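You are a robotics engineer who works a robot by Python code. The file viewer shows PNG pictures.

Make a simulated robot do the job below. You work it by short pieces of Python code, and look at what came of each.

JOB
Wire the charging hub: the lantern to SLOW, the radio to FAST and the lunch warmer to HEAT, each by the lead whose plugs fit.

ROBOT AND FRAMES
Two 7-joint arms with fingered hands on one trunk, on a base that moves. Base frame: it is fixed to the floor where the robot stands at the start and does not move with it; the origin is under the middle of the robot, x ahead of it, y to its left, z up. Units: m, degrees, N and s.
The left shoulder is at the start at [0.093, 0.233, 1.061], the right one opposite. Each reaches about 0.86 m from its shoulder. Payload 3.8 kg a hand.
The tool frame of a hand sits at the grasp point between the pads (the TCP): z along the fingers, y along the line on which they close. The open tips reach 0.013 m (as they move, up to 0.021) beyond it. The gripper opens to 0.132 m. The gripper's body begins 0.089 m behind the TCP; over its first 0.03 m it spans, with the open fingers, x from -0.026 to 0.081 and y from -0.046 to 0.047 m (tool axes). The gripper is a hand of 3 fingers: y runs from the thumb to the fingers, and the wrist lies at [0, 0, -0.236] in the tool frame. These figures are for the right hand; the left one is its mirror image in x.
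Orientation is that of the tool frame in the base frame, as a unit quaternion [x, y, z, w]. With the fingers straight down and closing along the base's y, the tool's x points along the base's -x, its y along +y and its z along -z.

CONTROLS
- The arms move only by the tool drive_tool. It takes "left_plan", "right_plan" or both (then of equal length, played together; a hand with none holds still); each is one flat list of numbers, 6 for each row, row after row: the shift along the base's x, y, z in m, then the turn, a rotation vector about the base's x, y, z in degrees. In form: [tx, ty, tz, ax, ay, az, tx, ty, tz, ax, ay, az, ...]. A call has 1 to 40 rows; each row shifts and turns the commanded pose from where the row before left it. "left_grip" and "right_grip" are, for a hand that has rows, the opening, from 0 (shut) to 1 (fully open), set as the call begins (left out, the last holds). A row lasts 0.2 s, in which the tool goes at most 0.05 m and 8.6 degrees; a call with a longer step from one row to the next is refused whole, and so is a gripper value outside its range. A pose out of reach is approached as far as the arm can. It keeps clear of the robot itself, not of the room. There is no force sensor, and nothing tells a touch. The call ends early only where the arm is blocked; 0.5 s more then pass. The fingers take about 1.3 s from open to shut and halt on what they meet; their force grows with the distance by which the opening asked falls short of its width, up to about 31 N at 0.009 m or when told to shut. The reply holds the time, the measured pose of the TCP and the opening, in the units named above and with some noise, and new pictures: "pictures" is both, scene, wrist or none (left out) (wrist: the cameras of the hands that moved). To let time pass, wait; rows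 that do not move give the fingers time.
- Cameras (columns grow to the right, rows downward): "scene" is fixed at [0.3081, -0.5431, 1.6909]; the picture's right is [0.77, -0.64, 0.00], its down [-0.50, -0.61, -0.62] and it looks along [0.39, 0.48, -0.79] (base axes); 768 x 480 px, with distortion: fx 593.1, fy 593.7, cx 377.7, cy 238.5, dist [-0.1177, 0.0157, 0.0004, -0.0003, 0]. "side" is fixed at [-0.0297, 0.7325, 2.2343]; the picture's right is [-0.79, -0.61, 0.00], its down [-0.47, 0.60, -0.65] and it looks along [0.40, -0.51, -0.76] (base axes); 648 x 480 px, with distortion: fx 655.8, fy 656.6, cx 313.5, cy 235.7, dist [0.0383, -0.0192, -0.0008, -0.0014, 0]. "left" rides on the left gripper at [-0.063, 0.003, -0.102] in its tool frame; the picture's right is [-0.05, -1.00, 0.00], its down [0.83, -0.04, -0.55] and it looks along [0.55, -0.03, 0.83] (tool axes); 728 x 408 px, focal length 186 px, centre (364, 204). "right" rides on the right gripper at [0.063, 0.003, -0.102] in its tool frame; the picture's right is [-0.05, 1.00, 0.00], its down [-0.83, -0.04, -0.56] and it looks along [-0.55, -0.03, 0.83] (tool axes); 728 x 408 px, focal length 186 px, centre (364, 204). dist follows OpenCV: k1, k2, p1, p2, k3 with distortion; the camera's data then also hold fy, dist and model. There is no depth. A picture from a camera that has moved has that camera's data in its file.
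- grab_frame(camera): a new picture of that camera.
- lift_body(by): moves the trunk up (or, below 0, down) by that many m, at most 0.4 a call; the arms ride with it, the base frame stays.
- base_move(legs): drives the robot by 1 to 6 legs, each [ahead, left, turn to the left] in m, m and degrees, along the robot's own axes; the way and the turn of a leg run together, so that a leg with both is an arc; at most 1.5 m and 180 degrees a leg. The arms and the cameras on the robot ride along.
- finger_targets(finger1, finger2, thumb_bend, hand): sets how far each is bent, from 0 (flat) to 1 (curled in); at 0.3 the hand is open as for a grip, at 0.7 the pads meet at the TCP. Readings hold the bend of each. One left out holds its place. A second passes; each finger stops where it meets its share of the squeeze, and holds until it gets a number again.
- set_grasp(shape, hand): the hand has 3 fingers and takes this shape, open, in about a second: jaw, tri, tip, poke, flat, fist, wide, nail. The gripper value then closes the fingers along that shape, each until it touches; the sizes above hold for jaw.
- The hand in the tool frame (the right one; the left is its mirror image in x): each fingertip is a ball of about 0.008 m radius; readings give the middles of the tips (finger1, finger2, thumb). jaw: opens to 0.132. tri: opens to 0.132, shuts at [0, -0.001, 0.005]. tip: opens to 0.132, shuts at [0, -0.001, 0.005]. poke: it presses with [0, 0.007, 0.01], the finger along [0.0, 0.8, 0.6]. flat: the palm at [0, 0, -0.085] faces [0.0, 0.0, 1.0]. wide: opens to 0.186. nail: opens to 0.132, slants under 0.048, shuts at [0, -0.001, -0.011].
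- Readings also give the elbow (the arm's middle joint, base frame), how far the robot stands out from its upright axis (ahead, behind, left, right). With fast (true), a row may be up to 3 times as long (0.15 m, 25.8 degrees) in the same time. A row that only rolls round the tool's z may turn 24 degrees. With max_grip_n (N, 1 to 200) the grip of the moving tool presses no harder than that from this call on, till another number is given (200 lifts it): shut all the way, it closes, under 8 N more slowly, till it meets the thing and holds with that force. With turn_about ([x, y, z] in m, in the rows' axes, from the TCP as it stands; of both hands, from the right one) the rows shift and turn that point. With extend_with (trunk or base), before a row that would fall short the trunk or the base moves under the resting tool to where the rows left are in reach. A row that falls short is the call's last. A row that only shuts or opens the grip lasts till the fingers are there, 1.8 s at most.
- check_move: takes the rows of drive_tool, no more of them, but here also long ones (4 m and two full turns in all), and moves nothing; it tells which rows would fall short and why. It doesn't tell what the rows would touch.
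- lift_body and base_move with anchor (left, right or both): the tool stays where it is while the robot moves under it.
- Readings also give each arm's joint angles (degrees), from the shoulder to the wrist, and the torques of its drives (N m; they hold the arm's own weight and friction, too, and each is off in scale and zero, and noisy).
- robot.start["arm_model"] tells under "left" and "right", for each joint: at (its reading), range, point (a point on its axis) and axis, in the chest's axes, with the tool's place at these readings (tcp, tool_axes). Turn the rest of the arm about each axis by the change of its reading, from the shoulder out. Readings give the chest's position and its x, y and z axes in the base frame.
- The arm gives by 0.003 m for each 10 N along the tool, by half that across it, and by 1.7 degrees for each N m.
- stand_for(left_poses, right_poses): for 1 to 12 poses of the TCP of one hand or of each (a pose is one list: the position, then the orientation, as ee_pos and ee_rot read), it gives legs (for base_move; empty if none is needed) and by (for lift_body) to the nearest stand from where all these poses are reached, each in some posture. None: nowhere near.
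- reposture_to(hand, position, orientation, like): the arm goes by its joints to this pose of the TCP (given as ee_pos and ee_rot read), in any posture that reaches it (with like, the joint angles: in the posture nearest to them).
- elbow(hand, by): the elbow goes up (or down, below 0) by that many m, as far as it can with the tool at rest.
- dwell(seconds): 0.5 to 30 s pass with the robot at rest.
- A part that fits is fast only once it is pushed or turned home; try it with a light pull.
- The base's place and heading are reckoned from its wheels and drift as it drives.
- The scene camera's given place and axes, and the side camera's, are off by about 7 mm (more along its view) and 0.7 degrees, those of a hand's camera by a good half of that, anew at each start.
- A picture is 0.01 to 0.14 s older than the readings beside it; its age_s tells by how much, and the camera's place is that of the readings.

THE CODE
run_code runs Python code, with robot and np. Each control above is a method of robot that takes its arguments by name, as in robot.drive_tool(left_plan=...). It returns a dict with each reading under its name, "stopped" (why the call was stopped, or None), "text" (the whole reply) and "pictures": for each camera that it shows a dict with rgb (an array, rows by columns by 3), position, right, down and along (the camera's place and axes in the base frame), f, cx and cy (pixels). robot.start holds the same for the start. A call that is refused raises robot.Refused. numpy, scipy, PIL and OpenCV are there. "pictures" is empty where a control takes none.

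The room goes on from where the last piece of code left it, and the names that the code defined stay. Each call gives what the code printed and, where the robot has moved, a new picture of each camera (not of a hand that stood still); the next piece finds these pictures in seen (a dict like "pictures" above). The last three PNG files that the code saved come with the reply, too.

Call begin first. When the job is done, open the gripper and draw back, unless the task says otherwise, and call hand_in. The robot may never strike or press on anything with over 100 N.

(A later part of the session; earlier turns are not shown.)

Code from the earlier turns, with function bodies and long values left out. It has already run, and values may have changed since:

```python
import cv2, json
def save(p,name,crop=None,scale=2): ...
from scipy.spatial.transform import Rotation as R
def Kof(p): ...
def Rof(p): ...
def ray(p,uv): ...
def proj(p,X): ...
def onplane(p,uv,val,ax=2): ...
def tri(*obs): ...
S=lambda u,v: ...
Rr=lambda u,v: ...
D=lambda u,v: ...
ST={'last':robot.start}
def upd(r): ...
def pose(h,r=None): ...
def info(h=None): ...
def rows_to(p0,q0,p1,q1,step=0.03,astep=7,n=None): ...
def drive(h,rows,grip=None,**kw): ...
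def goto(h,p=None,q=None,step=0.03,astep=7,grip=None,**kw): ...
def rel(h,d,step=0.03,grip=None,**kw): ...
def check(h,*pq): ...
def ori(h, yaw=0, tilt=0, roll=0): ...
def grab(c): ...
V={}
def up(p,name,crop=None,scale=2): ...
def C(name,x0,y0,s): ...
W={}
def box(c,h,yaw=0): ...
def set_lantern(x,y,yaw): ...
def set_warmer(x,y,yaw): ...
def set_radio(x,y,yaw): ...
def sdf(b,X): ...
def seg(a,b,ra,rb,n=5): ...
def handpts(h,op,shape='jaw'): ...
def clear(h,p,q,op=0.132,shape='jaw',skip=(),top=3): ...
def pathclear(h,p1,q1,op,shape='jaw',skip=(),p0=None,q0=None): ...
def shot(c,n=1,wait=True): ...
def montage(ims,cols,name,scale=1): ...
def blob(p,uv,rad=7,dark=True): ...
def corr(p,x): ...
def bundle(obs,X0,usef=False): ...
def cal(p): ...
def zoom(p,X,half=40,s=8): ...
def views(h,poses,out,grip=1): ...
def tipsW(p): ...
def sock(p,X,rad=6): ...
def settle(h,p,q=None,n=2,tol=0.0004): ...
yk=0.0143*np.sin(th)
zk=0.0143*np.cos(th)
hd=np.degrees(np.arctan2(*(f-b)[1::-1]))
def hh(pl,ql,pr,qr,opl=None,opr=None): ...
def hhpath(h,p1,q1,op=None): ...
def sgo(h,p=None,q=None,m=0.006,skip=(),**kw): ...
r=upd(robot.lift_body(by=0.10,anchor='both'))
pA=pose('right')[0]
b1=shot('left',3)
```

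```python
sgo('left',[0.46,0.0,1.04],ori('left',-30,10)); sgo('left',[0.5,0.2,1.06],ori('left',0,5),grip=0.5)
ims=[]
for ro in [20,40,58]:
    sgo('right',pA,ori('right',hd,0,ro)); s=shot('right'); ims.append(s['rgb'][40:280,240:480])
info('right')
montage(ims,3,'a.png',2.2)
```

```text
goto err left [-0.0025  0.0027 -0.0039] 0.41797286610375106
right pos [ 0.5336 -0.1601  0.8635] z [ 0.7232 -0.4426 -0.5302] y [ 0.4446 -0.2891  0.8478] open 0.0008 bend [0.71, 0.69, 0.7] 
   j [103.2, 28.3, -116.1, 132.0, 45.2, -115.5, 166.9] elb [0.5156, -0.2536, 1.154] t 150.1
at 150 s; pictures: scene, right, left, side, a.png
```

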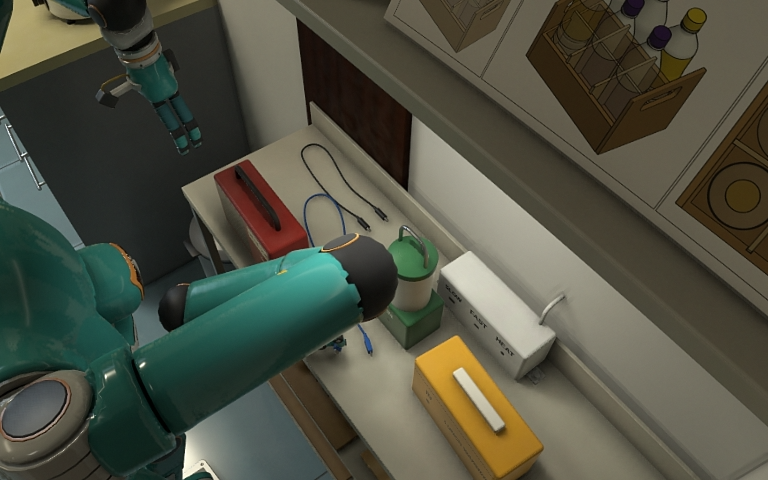

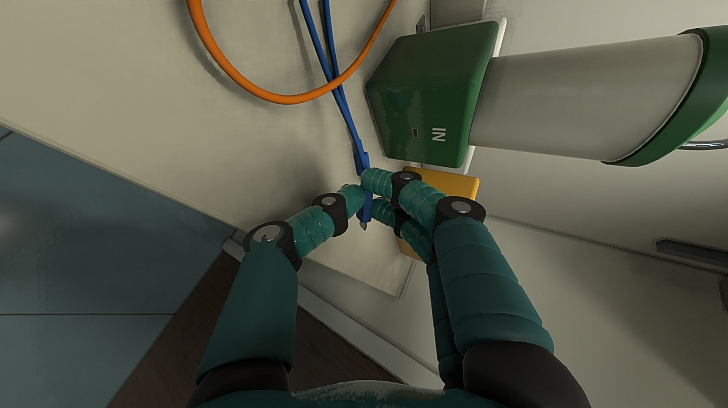

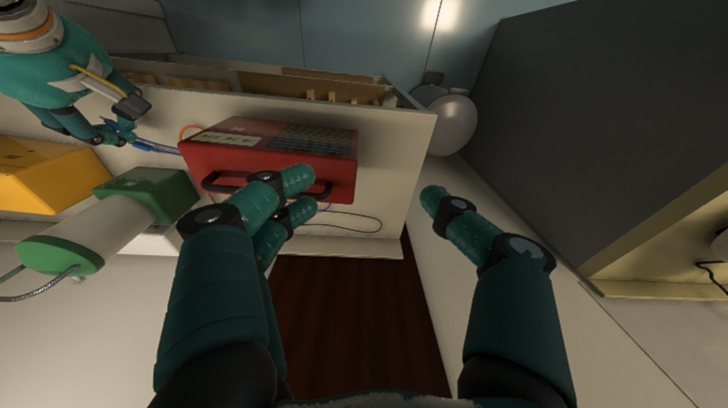

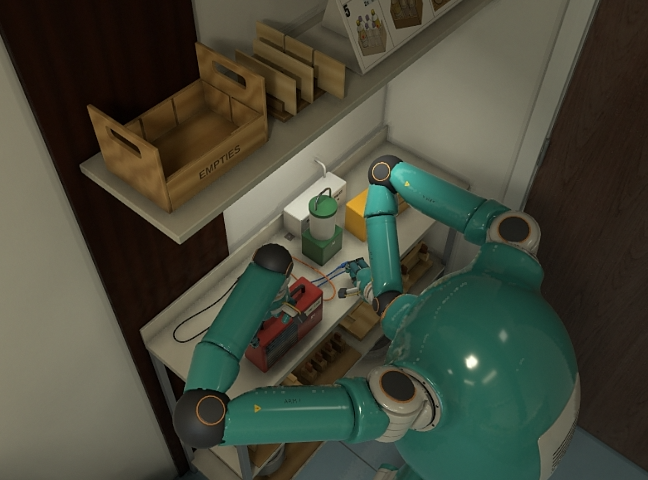

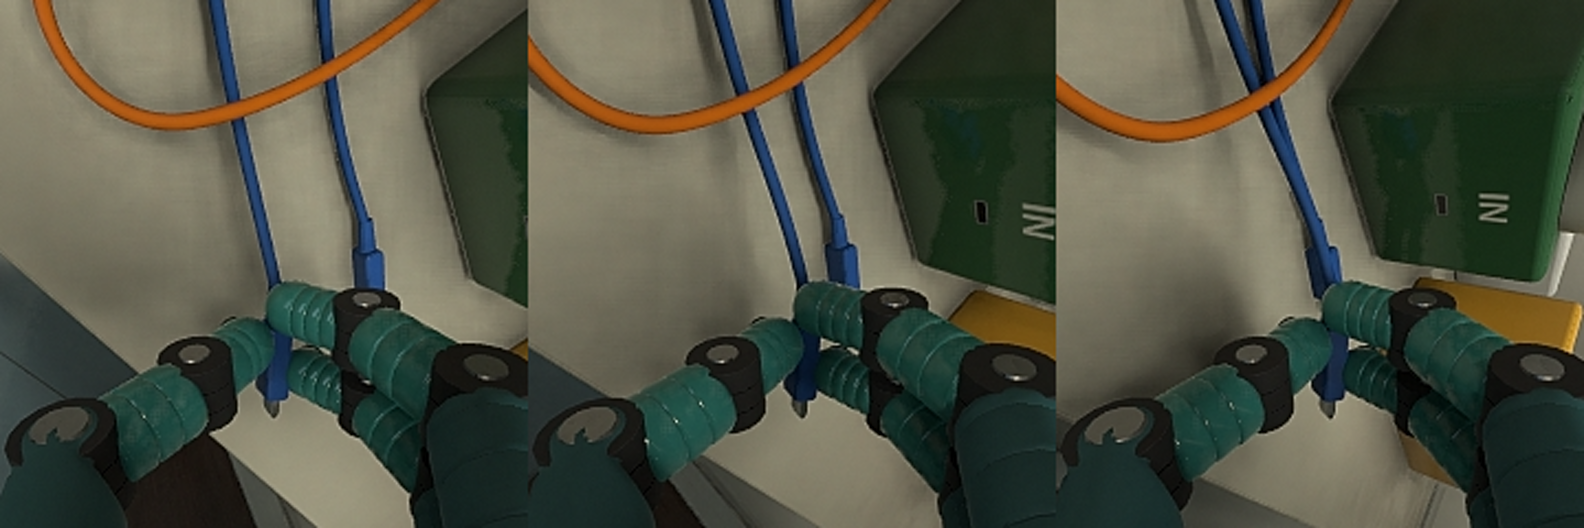

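```python
s0=shot('scene',3)
print(clear('right',pA-[0,0,0.014],ori('right',hd,0,58),0.02))
sgo('right',pA-[0,0,0.012],ori('right',hd,0,58),m=0.002,step=0.006)
s1=shot('scene',3)
r=drive('right',[[0]*6],0.2,pictures='wrist'); w1=r['pictures']['right']['rgb']
s2=shot('scene',3); w2=shot('right')
montage([cv2.resize(s['rgb'][305:375,320:390],None,fx=7,fy=7,interpolation=cv2.INTER_CUBIC) for s in (V['s1'],s0,s1,s2)][1:]+[cv2.resize(w[130:270,300:440],None,fx=3.5,fy=3.5,interpolation=cv2.INTER_CUBIC) for w in (w1,w2['rgb'])],3,'a.png')
```

```text
[(0.0001, 'table'), (0.0388, 'radio'), (0.0599, 'lbase')]
at 154 s; pictures: scene, right, side, a.png
```

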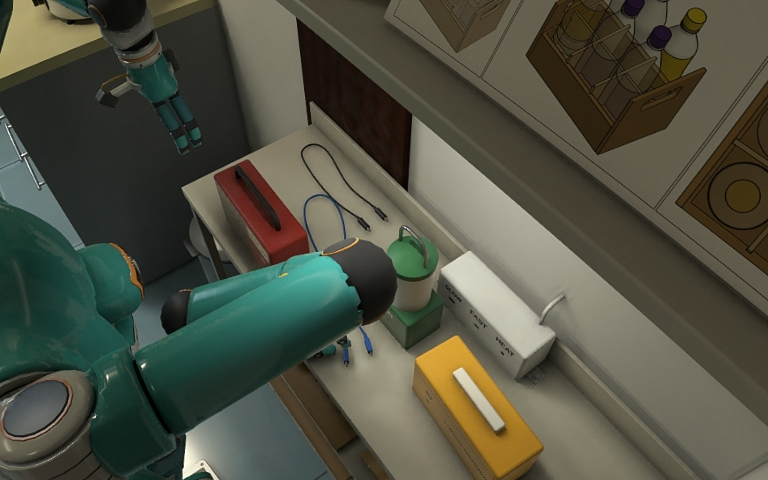

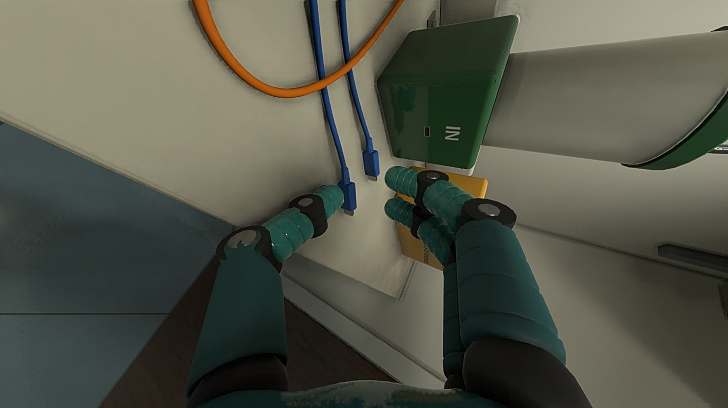

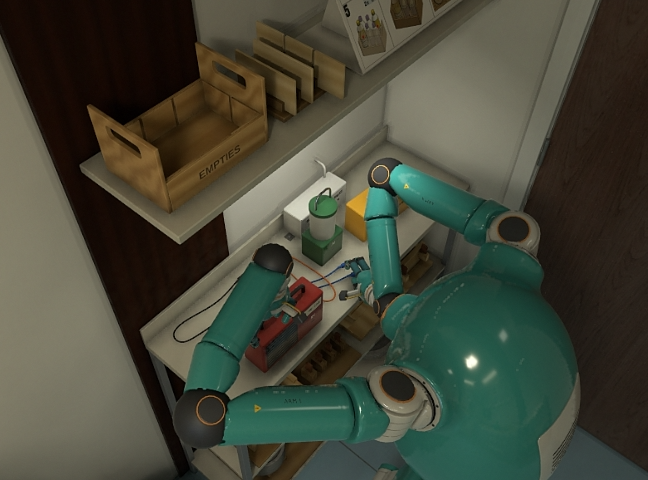

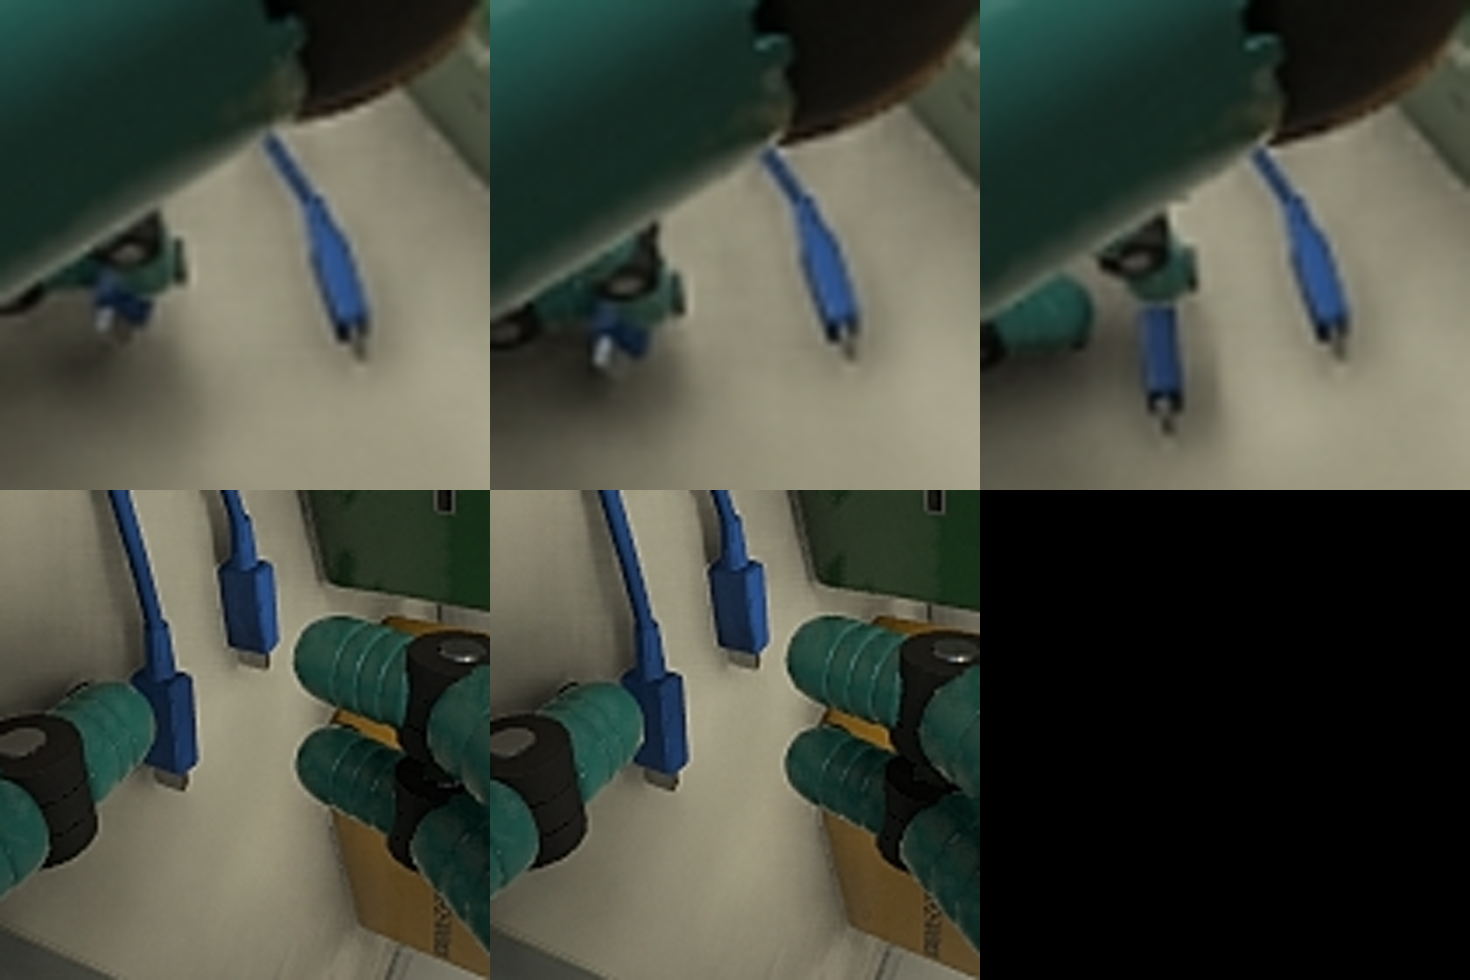

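```python
rel('right',[0,0,0.03],0.01)
sgo('right',[0.535,-0.165,0.885],ori('right',hd,0))
a6=shot('right',2)
sgo('right',[0.535,-0.165,0.865],ori('right',hd,0,0))
a7=shot('right',2); info('right')
zs=[zoom(c,[0.54,-0.172,0.83],48,8) for c in [a6,a7]]
montage([z[0] for z in zs],2,'a.png')
```

```text
goto err right [-0.0008  0.0027 -0.0014] 0.42901596426776745
right pos [ 0.5343 -0.1656  0.8648] z [ 0.0027 -0.0008 -1.    ] y [ 0.8509 -0.5253  0.0027] open 0.0264 bend [0.62, 0.62, 0.62] 
   j [103.8, 64.3, -98.0, 121.5, 88.5, -66.8, 110.0] elb [0.4483, -0.4254, 1.2219] t 159.3
at 159 s; pictures: scene, right, side, a.png
```

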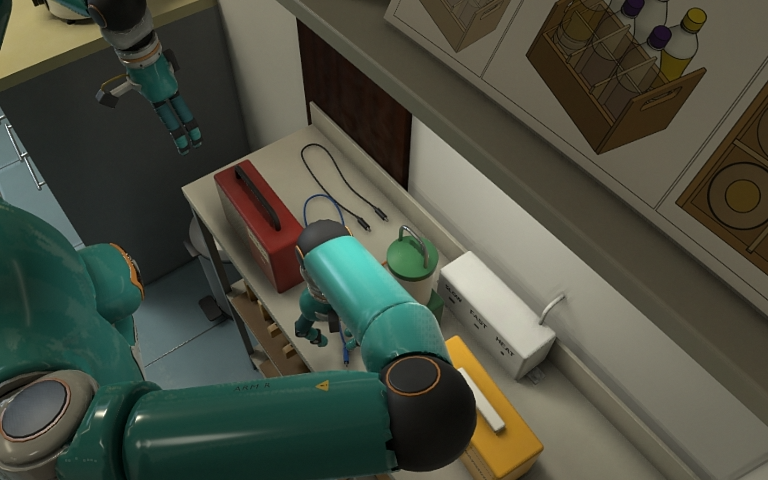

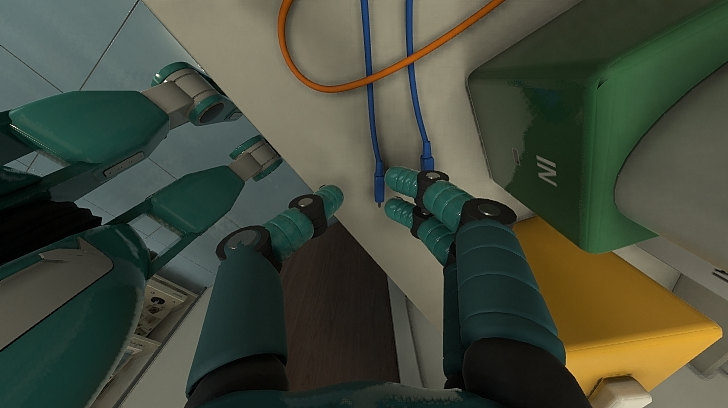

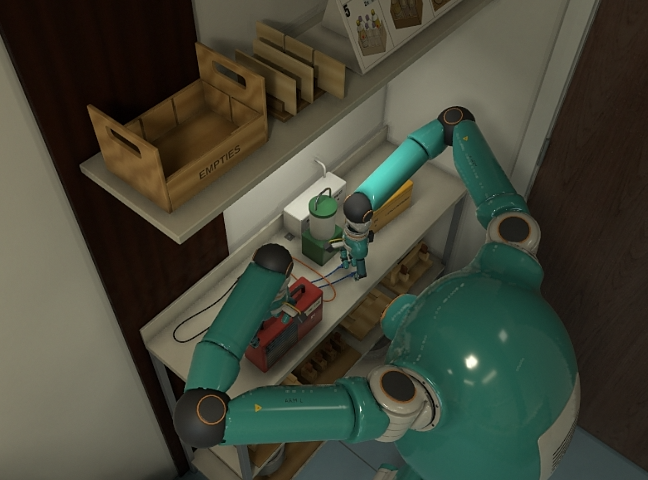

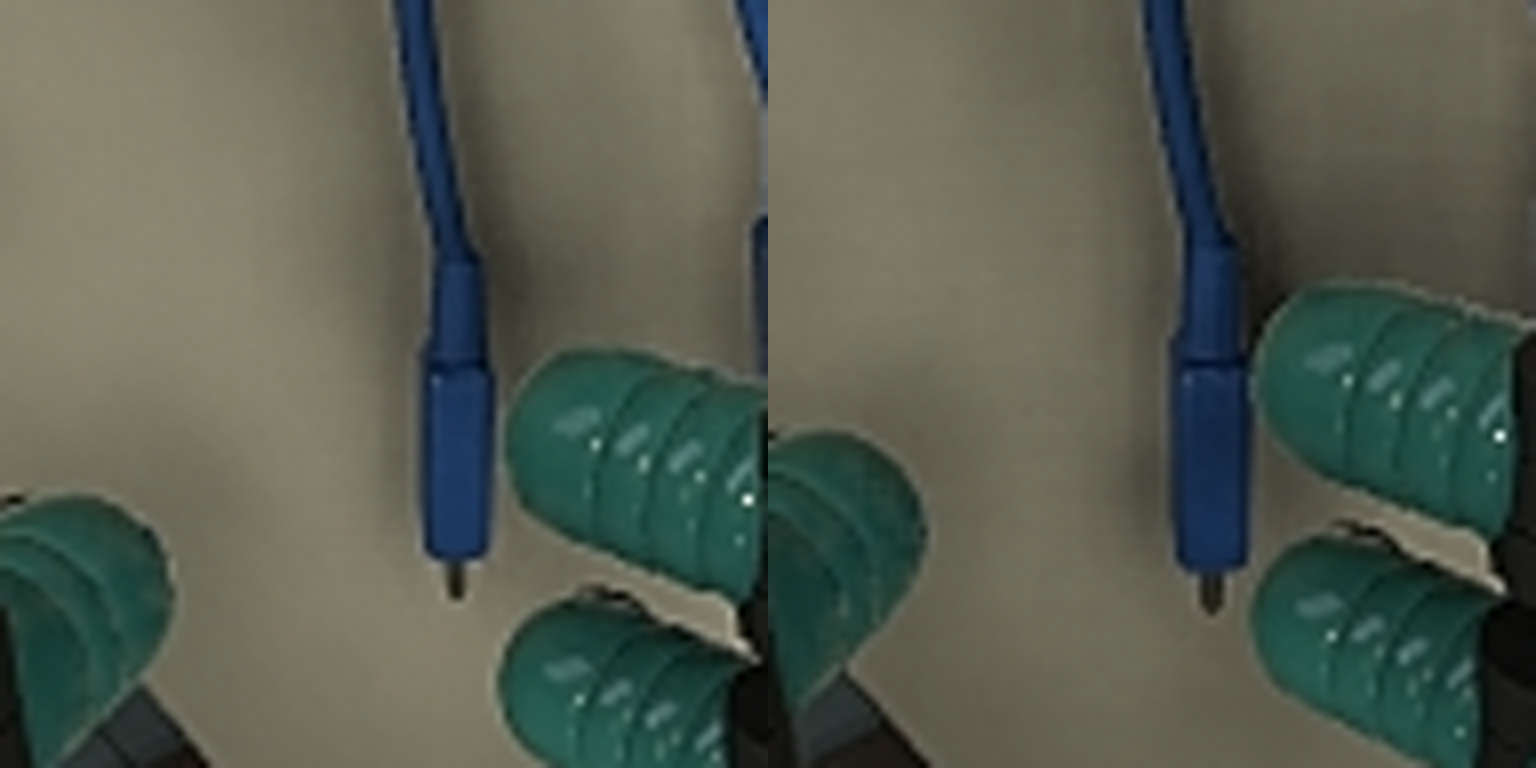

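```python
z0,z1=[z[1] for z in zs]
f=onplane(*z1(1212,572),0.831); b=onplane(*z1(1210,368),0.831); print(f,b,np.linalg.norm(f-b))
cA=(f+b)/2; hd=np.degrees(np.arctan2(*(f-b)[1::-1]))
qA=ori('right',hd,0); fw=qA.apply([-1,0,0]); yy=qA.apply([0,1,0])
drive('right',[[0]*6],0.3)
tip1=np.array(ST['last']['right_fingertips'][0]); print(tip1)
start=cA-0.001*fw-qA.apply([tip1[0],tip1[1],0])+0.004*yy; start[2]=0.851
print(settle('right',start,qA))
cr=lambda im: im[120:240,330:450]
ims=[cr(shot('right')['rgb'])]
r=drive('right',[[0,0,-0.002,0,0,0]]*4+[[0]*6],pictures='wrist'); print(r['right_ee_pos'],r['right_fingertips'][0]); ims.append(cr(r['pictures']['right']['rgb']))
for i in range(0,9,3):
    rows=[list(-yy*(yk[j+1]-yk[j])+np.array([0,0,zk[j+1]-zk[j]]))+[0,0,0] for j in range(i,i+3)]
    r=drive('right',rows+[[0]*6],pictures='wrist'); print(r['right_ee_pos'],r['right_fingertips'][0]); ims.append(cr(r['pictures']['right']['rgb']))
for i in range(2):
    r=rel('right',[0,0,0.006],0.002,pictures='wrist'); ims.append(cr(r['pictures']['right']['rgb']))
a5=shot('right'); ims.append(cr(a5['rgb']))
montage(ims,4,'a.png',3.2)
```

```text
[ 0.5336 -0.1928  0.831 ] [ 0.546  -0.1724  0.831 ] 0.023848313241644124
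[0.012 0.028 0.005]
[ 0.0009 -0.0003 -0.0019]
[0.5161, -0.1777, 0.8448] [0.012, 0.028, 0.005]
[0.5106, -0.1752, 0.8456] [0.0121, 0.0296, 0.0072]
[0.505, -0.1731, 0.8443] [0.0116, 0.0267, 0.0046]
[0.5015, -0.1708, 0.8429] [0.0115, 0.0289, 0.0049]
at 170 s; pictures: scene, right, side, a.png
```

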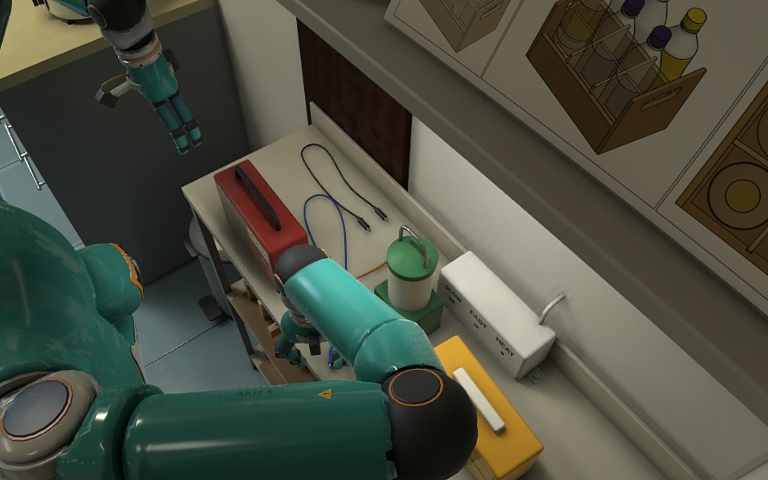

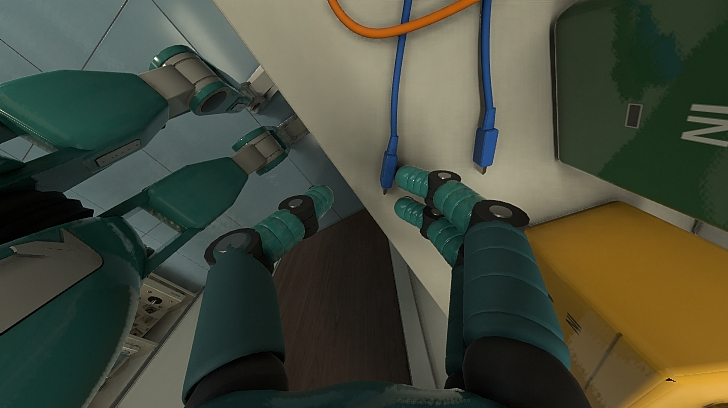

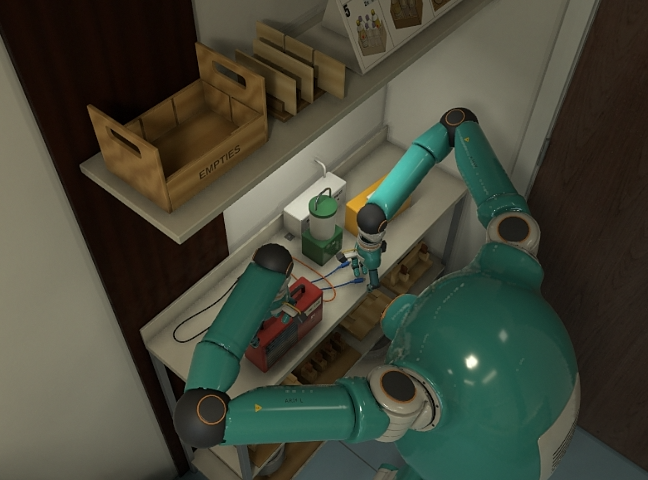

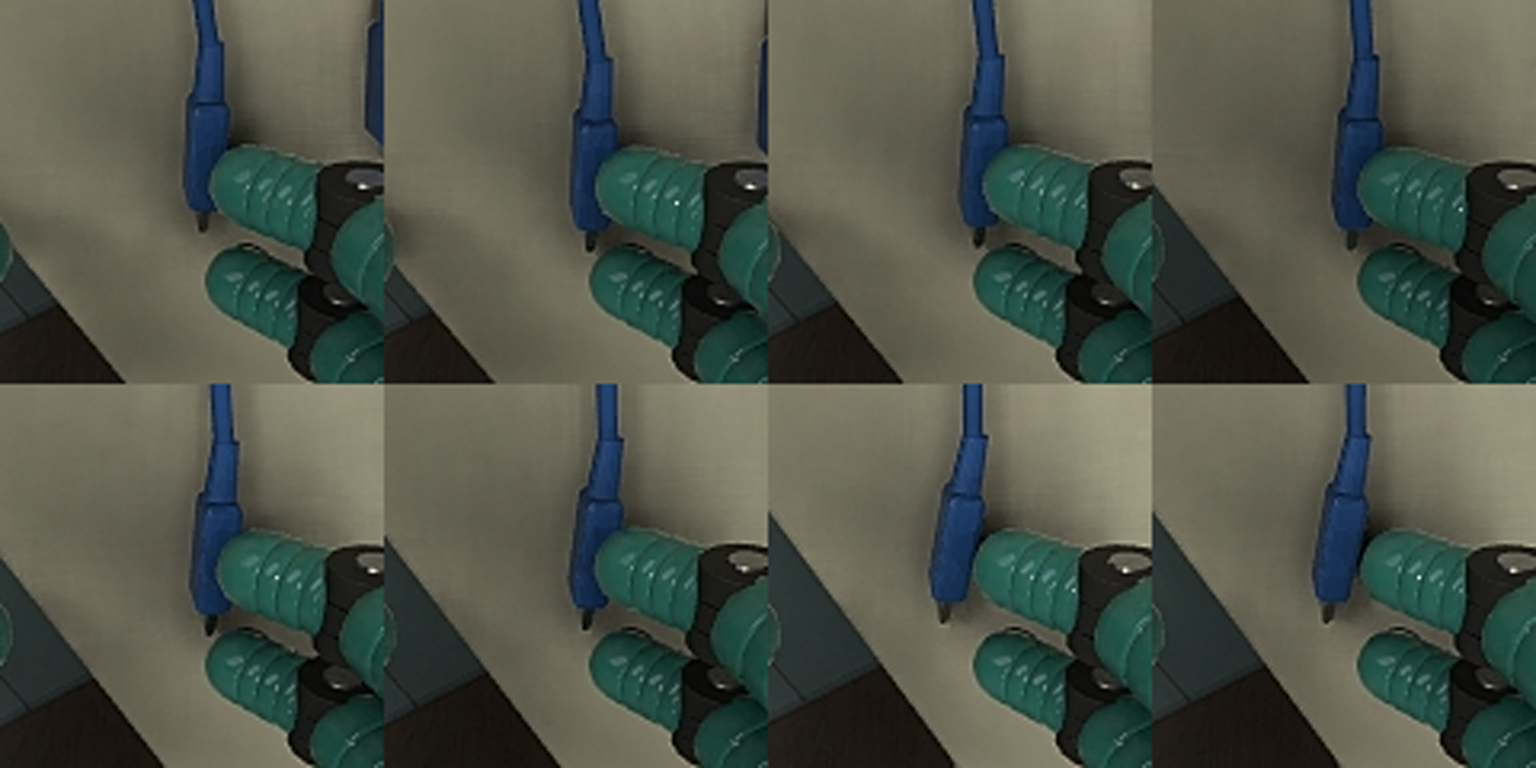

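```python
rel('right',-yy*0.0+np.array([0,0,0.006]),0.005); rel('right',yy*0.02,0.01)
a7=shot('right',2)
def plugpx(p,col,X,rad=30):
    # principal axis of the coloured body near X
    im=p['rgb'].astype(float); r,g,b=im[...,0],im[...,1],im[...,2]
    return {'blue':(b-np.maximum(r,g*0.95))/(b+12),'orange':(r-1.45*g)/(r+12)}[col]
z=zoom(a7,[0.52,-0.172,0.83],48,8); save(z[0],'a.png',None,1); info('right')
```

```text
right pos [ 0.5158 -0.1799  0.8557] z [ 0.001  -0.0017 -1.    ] y [ 0.8541 -0.52    0.0017] open 0.0394 bend [0.58, 0.58, 0.58] 
   j [102.4, 67.2, -99.5, 125.6, 85.4, -65.5, 111.2] elb [0.4398, -0.4403, 1.2179] t 172.4
at 172 s; pictures: scene, right, side, a.png
```

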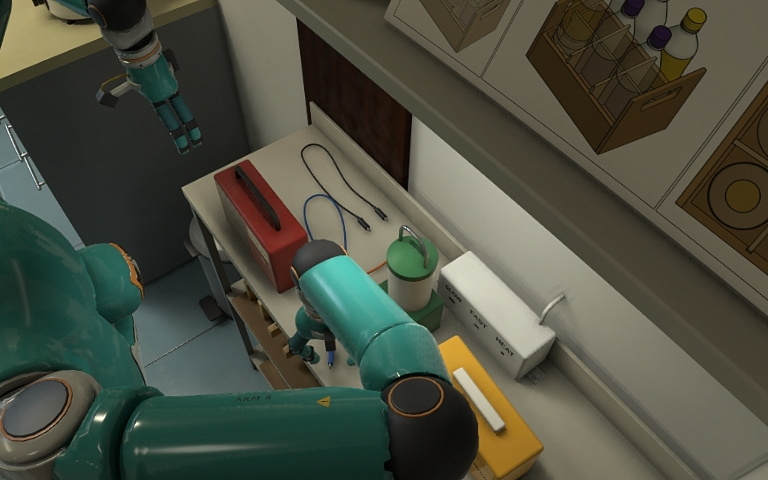

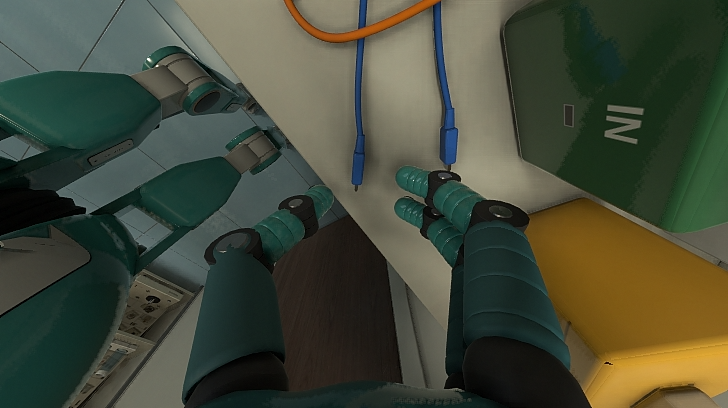

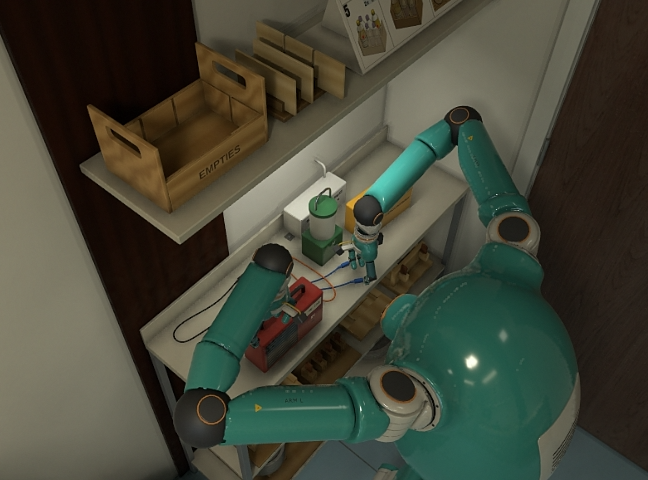

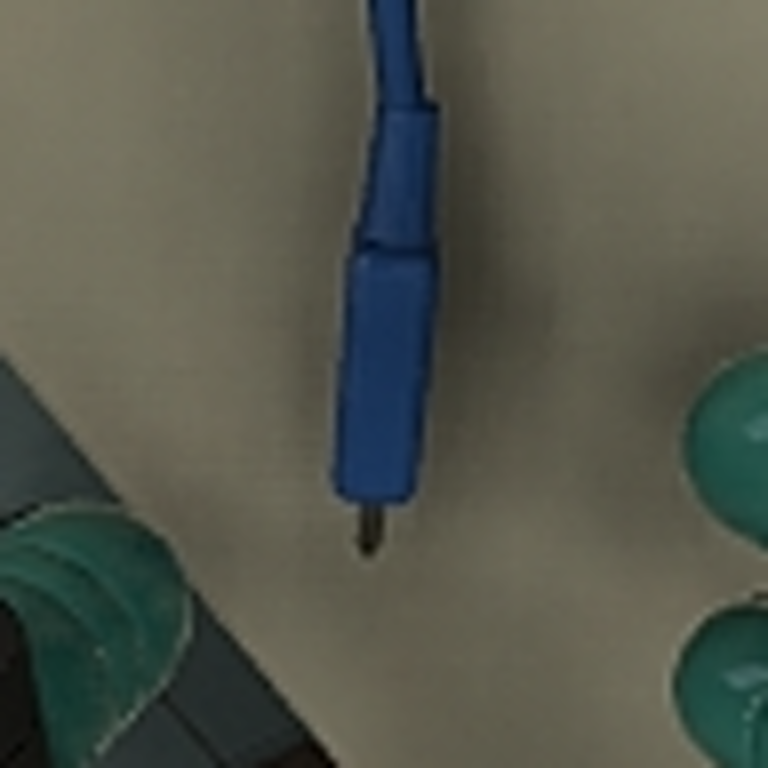

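```python
f=onplane(*z[1](373,502),0.831); b=onplane(*z[1](395,252),0.831); print(f,b,np.linalg.norm(f-b))
cA=(f+b)/2; hd=np.degrees(np.arctan2(*(f-b)[1::-1]))
qA=ori('right',hd,0); fw=qA.apply([-1,0,0]); yy=qA.apply([0,1,0])
tip1=np.array([0.012,0.028,0.005])
start=cA-0.001*fw-qA.apply([tip1[0],tip1[1],0])+0.001*yy; start[2]=0.852
print(settle('right',start,qA,n=3))
ims=[cr(shot('right')['rgb'])]
r=drive('right',[[0,0,-0.002,0,0,0]]*4+[[0]*6],pictures='wrist'); print(r['right_ee_pos'],r['right_fingertips'][0]); ims.append(cr(r['pictures']['right']['rgb']))
for i in range(0,9,3):
    rows=[list(yy*(yk[j+1]-yk[j])*0.9+np.array([0,0,zk[j+1]-zk[j]]))+[0,0,0] for j in range(i,i+3)]
    r=drive('right',rows+[[0]*6],pictures='wrist'); print(r['right_ee_pos'],r['right_fingertips'][0]); ims.append(cr(r['pictures']['right']['rgb']))
for i in range(2):
    r=rel('right',[0,0,0.007],0.002,pictures='wrist'); ims.append(cr(r['pictures']['right']['rgb']))
a5=shot('right'); ims.append(cr(a5['rgb']))
montage(ims,4,'a.png',3.2)
```

```text
[ 0.5125 -0.1794  0.831 ] [ 0.5275 -0.1613  0.831 ] 0.023595308394705035
[-0.0003 -0.0004  0.0005]
[0.4903, -0.1626, 0.8473] [0.0109, 0.0284, 0.0047]
[0.498, -0.1678, 0.846] [0.0119, 0.0293, 0.0057]
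[0.5019, -0.1718, 0.8443] [0.0119, 0.0293, 0.0057]
[0.5049, -0.1732, 0.8389] [0.0119, 0.0293, 0.0057]
at 183 s; pictures: scene, right, side, a.png
```

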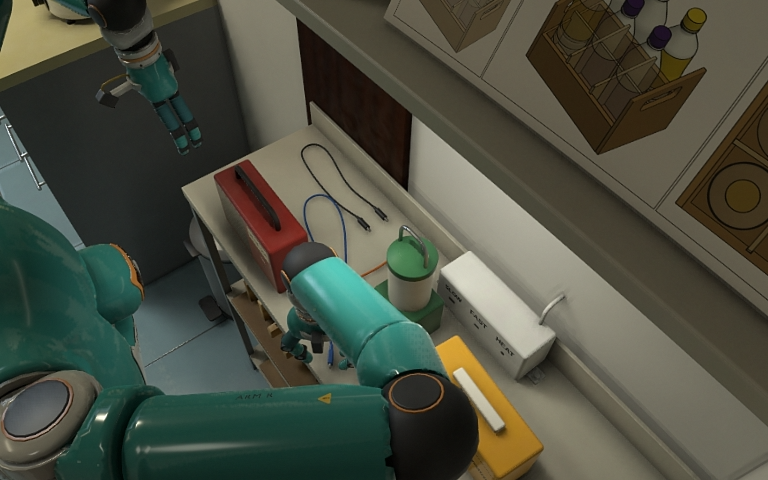

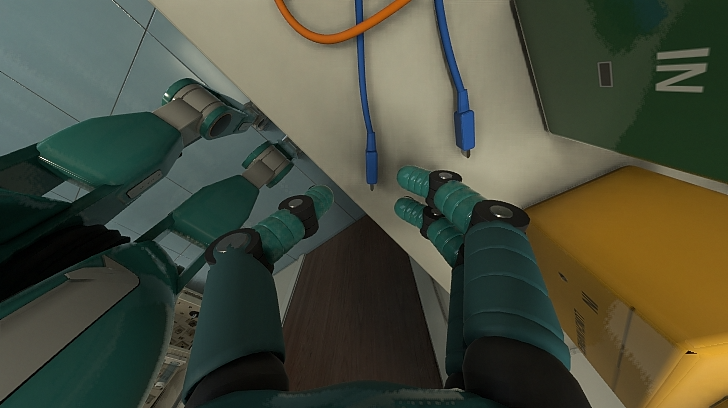

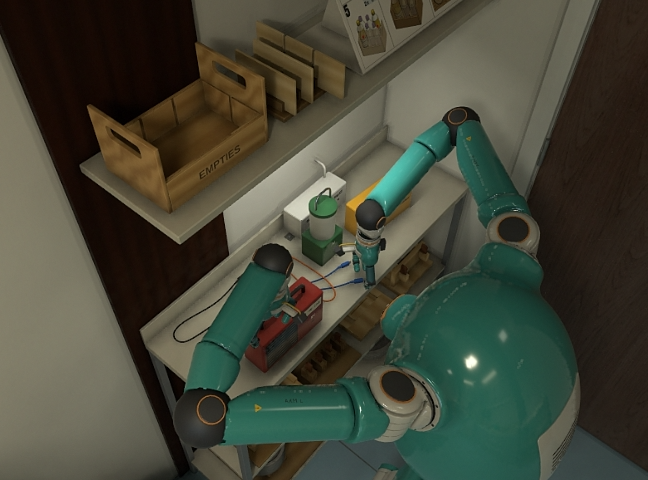

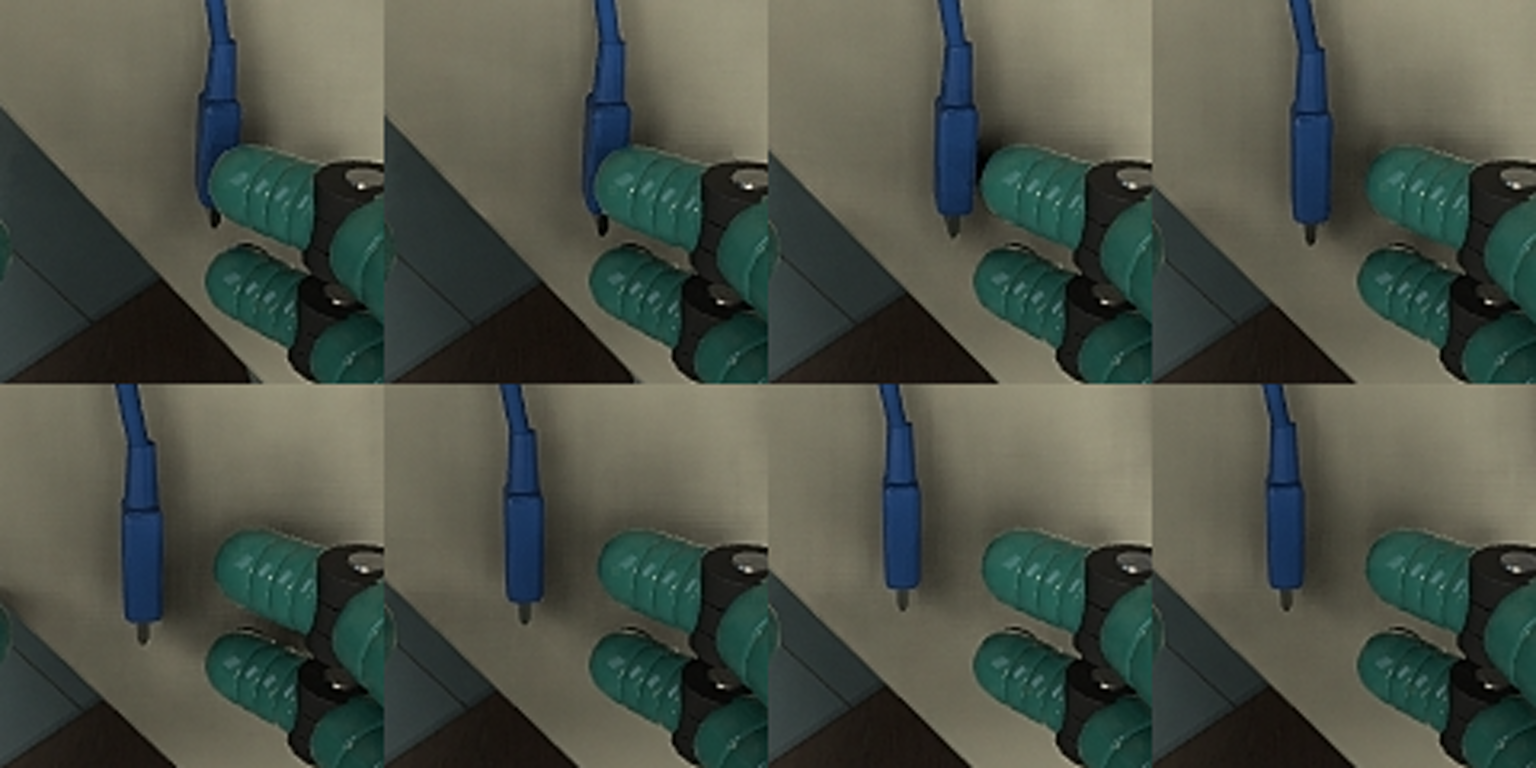

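```python
sgo('right',[0.52,-0.2,0.95],ori('right',-60,0),m=0.003)
AM=robot.start['arm_model']
def chest(r=None):
    r=r or ST['last']; M=np.array(r['chest axes']).T; u,s,vt=np.linalg.svd(M); return np.array(r['chest position']),u@vt
def fk(h,j,ch=None):
    m=AM[h]; c,M=ch or chest()
    Rm=M.copy(); t=c.copy(); pts=[];axs=[]
    for k in range(7):
        p=np.array(m['point'][k]); a=np.array(m['axis'][k]); a=a/np.linalg.norm(a)
        pts.append(Rm@p+t); axs.append(Rm@a)
        Rk=R.from_rotvec(a*np.radians(j[k]-m['at'][k])).as_matrix()
        t=t+Rm@(p-Rk@p); Rm=Rm@Rk
    T=np.array(m['tool_axes']).T
    return Rm@np.array(m['tcp'])+t,R.from_matrix(Rm@T),np.array(pts),np.array(axs)
for h in ['left','right']:
    p,q,pts,ax=fk(h,ST['last'][h+'_joint angles']); print(p-pose(h)[0],np.degrees((q*pose(h)[1].inv()).magnitude()),pts[3],ST['last'][h+'_elbow'],pts[1],np.linalg.norm(pts[3]-pts[1]),np.linalg.norm(pts[5]-pts[3]))
def ik(h,p,q,j0,ch=None,it=30):
    j=np.array(j0,float); rg=np.array(AM[h]['range'])
    for i in range(it):
        pp,qq,pts,ax=fk(h,j,ch); e=np.r_[np.array(p)-pp,0.3*(q*qq.inv()).as_rotvec()]
        if np.linalg.norm(e)<2e-4: break
        J=np.vstack([np.cross(ax,pp-pts).T,0.3*ax.T]); w=np.ones(7)
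        for k in range(3):
            Jw=J*w; d=w*(Jw.T@np.linalg.solve(Jw@Jw.T+1e-4*np.eye(6),e)); d=np.degrees(d); d*=min(1,15/np.abs(d).max())
            bad=((j+d<rg[:,0])|(j+d>rg[:,1]))&(w>0)
            if not bad.any(): break
            w[bad]=0
        j=np.clip(j+d,rg[:,0],rg[:,1])
    return j,np.linalg.norm(e)
def armpts(h,j,ch=None):
    pp,qq,pts,ax=fk(h,j,ch)
    return np.array(seg(pts[1],pts[3],0.06,0.062,7)+seg(pts[3],pts[5],0.058,0.047,9))
def armclear(h,j,ch=None,top=2):
    s=armpts(h,j,ch); return sorted([(round(float((sdf(b,s[:,:3])-s[:,3]).min()),3),k) for k,b in W.items()])[:top]
def simpath(h,wps,j0=None,ch=None,start=None,verbose=True):
    j=np.array(ST['last'][h+'_joint angles'] if j0 is None else j0,float); p0,q0=start or (pose(h) if j0 is None else fk(h,j,ch)[:2])
    for p1,q1 in wps:
        rv=(q1*q0.inv()).as_rotvec(); worst=(9,''); we=0
        for t in np.linspace(0,1,9)[1:]:
            j,e=ik(h,p0+(np.array(p1)-p0)*t,R.from_rotvec(rv*t)*q0,j,ch); worst=min(worst,armclear(h,j,ch)[0]); we=max(we,e)
        p0,q0=np.array(p1,float),q1
        if verbose: print(h,p0,'j',j.round(0),'err %.3f'%we,'arm',worst,'hand',clear(h,p0,q0,0.02,top=1),'elb',fk(h,j,ch)[2][3].round(2))
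    return j,we,worst
simpath('right',[([0.6,-0.08,1.0],ori('right',0,10)),([0.745,-0.08,0.9],ori('right',0,5)),([0.745,-0.08,0.835],ori('right',0,0))])
c=np.array([0.56,-0.06,1.04])
simpath('right',[(c,ori('right',0,0,27)),(c,ori('right',0,0,72))])
simpath('left',[(c-[0.05,0,0],ori('left',0,0,-28)),(c-[0.05,0,0],ori('left',0,0,-73))])
print(ori('right',0,0,72).apply([0,0,1]))
```

```text
[ 0.0008 -0.0012 -0.0001] 0.17924581080025961 [0.3788 0.4756 1.2777] [0.3763, 0.477, 1.2771] [0.1929 0.2332 1.1706] 0.3237387934575921 0.2990429244283128
[ 0.0003 -0.0008 -0.0002] 0.14454989140288887 [ 0.4025 -0.4657  1.2635] [0.4013, -0.4644, 1.2648] [ 0.1942 -0.236   1.1705] 0.32371398197934725 0.29902078440586605
right [ 0.6  -0.08  1.  ] j [118.  55. -87. 111.  97. -78. -10.] err 0.000 arm (0.051, 'shelf') hand [(0.0334, 'ltop')] elb [ 0.47 -0.36  1.28]
right [ 0.745 -0.08   0.9  ] j [106.  36. -90.  65.  98. -75. -39.] err 0.000 arm (0.024, 'wall') hand [(0.0186, 'wall')] elb [ 0.51 -0.28  1.19]
right [ 0.745 -0.08   0.835] j [100.  30. -91.  53.  99. -74. -46.] err 0.000 arm (-0.02, 'lhandle') hand [(-0.002, 'wall')] elb [ 0.52 -0.26  1.15]
right [ 0.56 -0.06  1.04] j [109.  69. -77. 116. 115. -62. -22.] err 0.000 arm (0.038, 'shelf') hand [(0.0332, 'shelf')] elb [ 0.43 -0.44  1.25]
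right [ 0.56 -0.06  1.04] j [ 68.  77. -55. 117. 150. -37. -72.] err 0.000 arm (0.049, 'shelf') hand [(0.0412, 'ltop')] elb [ 0.37 -0.51  1.14]
left [ 0.51 -0.06  1.04] j [109.  50. -70. 117. 103. -63.   2.] err 0.000 arm (0.06, 'shelf') hand [(0.0623, 'shelf')] elb [0.49 0.35 1.24]
left [ 0.51 -0.06  1.04] j [ 72.  61. -57. 127. 106. -24. -29.] err 0.000 arm (0.076, 'shelf') hand [(0.0476, 'rhandle')] elb [0.42 0.45 1.09]
[ 0.      0.9511 -0.309 ]
at 186 s; pictures: scene, right, side
```

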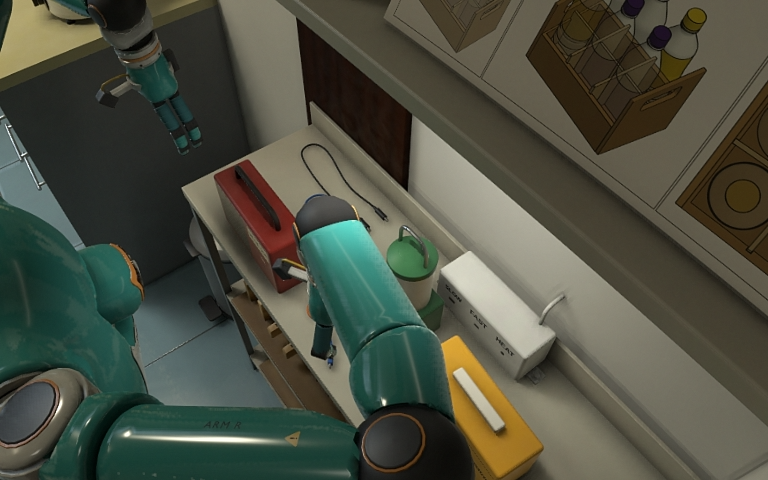

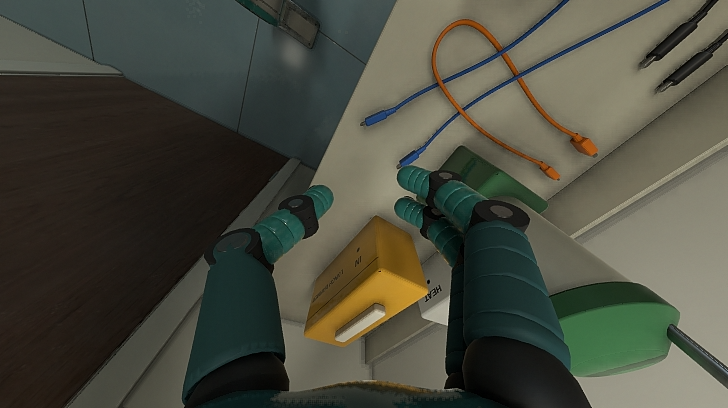

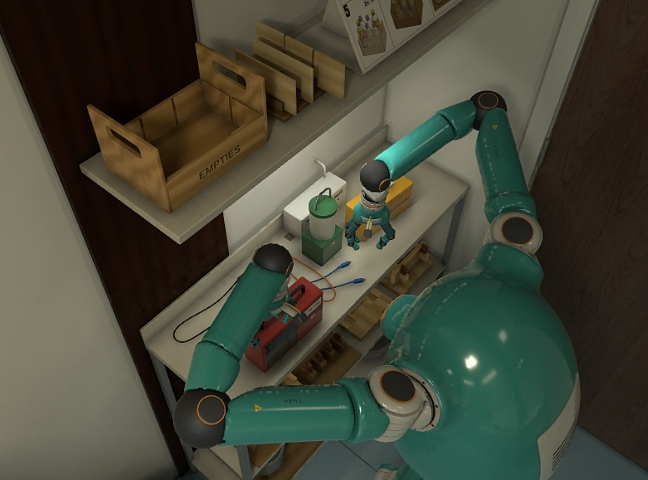

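```python
sgo('right',[0.52,-0.33,1.0],ori('right',0,0),grip=1); 
sgo('left',[0.5,0.2,1.06],ori('left',0,5),grip=1)
fr=shot('right',2); fl=shot('left',2)
print(fr['state']['right_fingertips'],fl['state']['left_fingertips'])
montage([np.hstack([cv2.resize(p['rgb'][150:270,170:290],None,fx=6,fy=6,interpolation=cv2.INTER_CUBIC),cv2.resize(p['rgb'][150:270,450:570],None,fx=6,fy=6,interpolation=cv2.INTER_CUBIC)]) for p in (fr,fl)],1,'a.png')
```

```text
[[0.0121, 0.0745, 0.0043], [-0.0122, 0.073, 0.006], [-0.0008, -0.075, 0.0041]] [[-0.0124, 0.0742, 0.0065], [0.0114, 0.0739, 0.0065], [0.0002, -0.0755, 0.0037]]
at 190 s; pictures: scene, right, left, side, a.png
```

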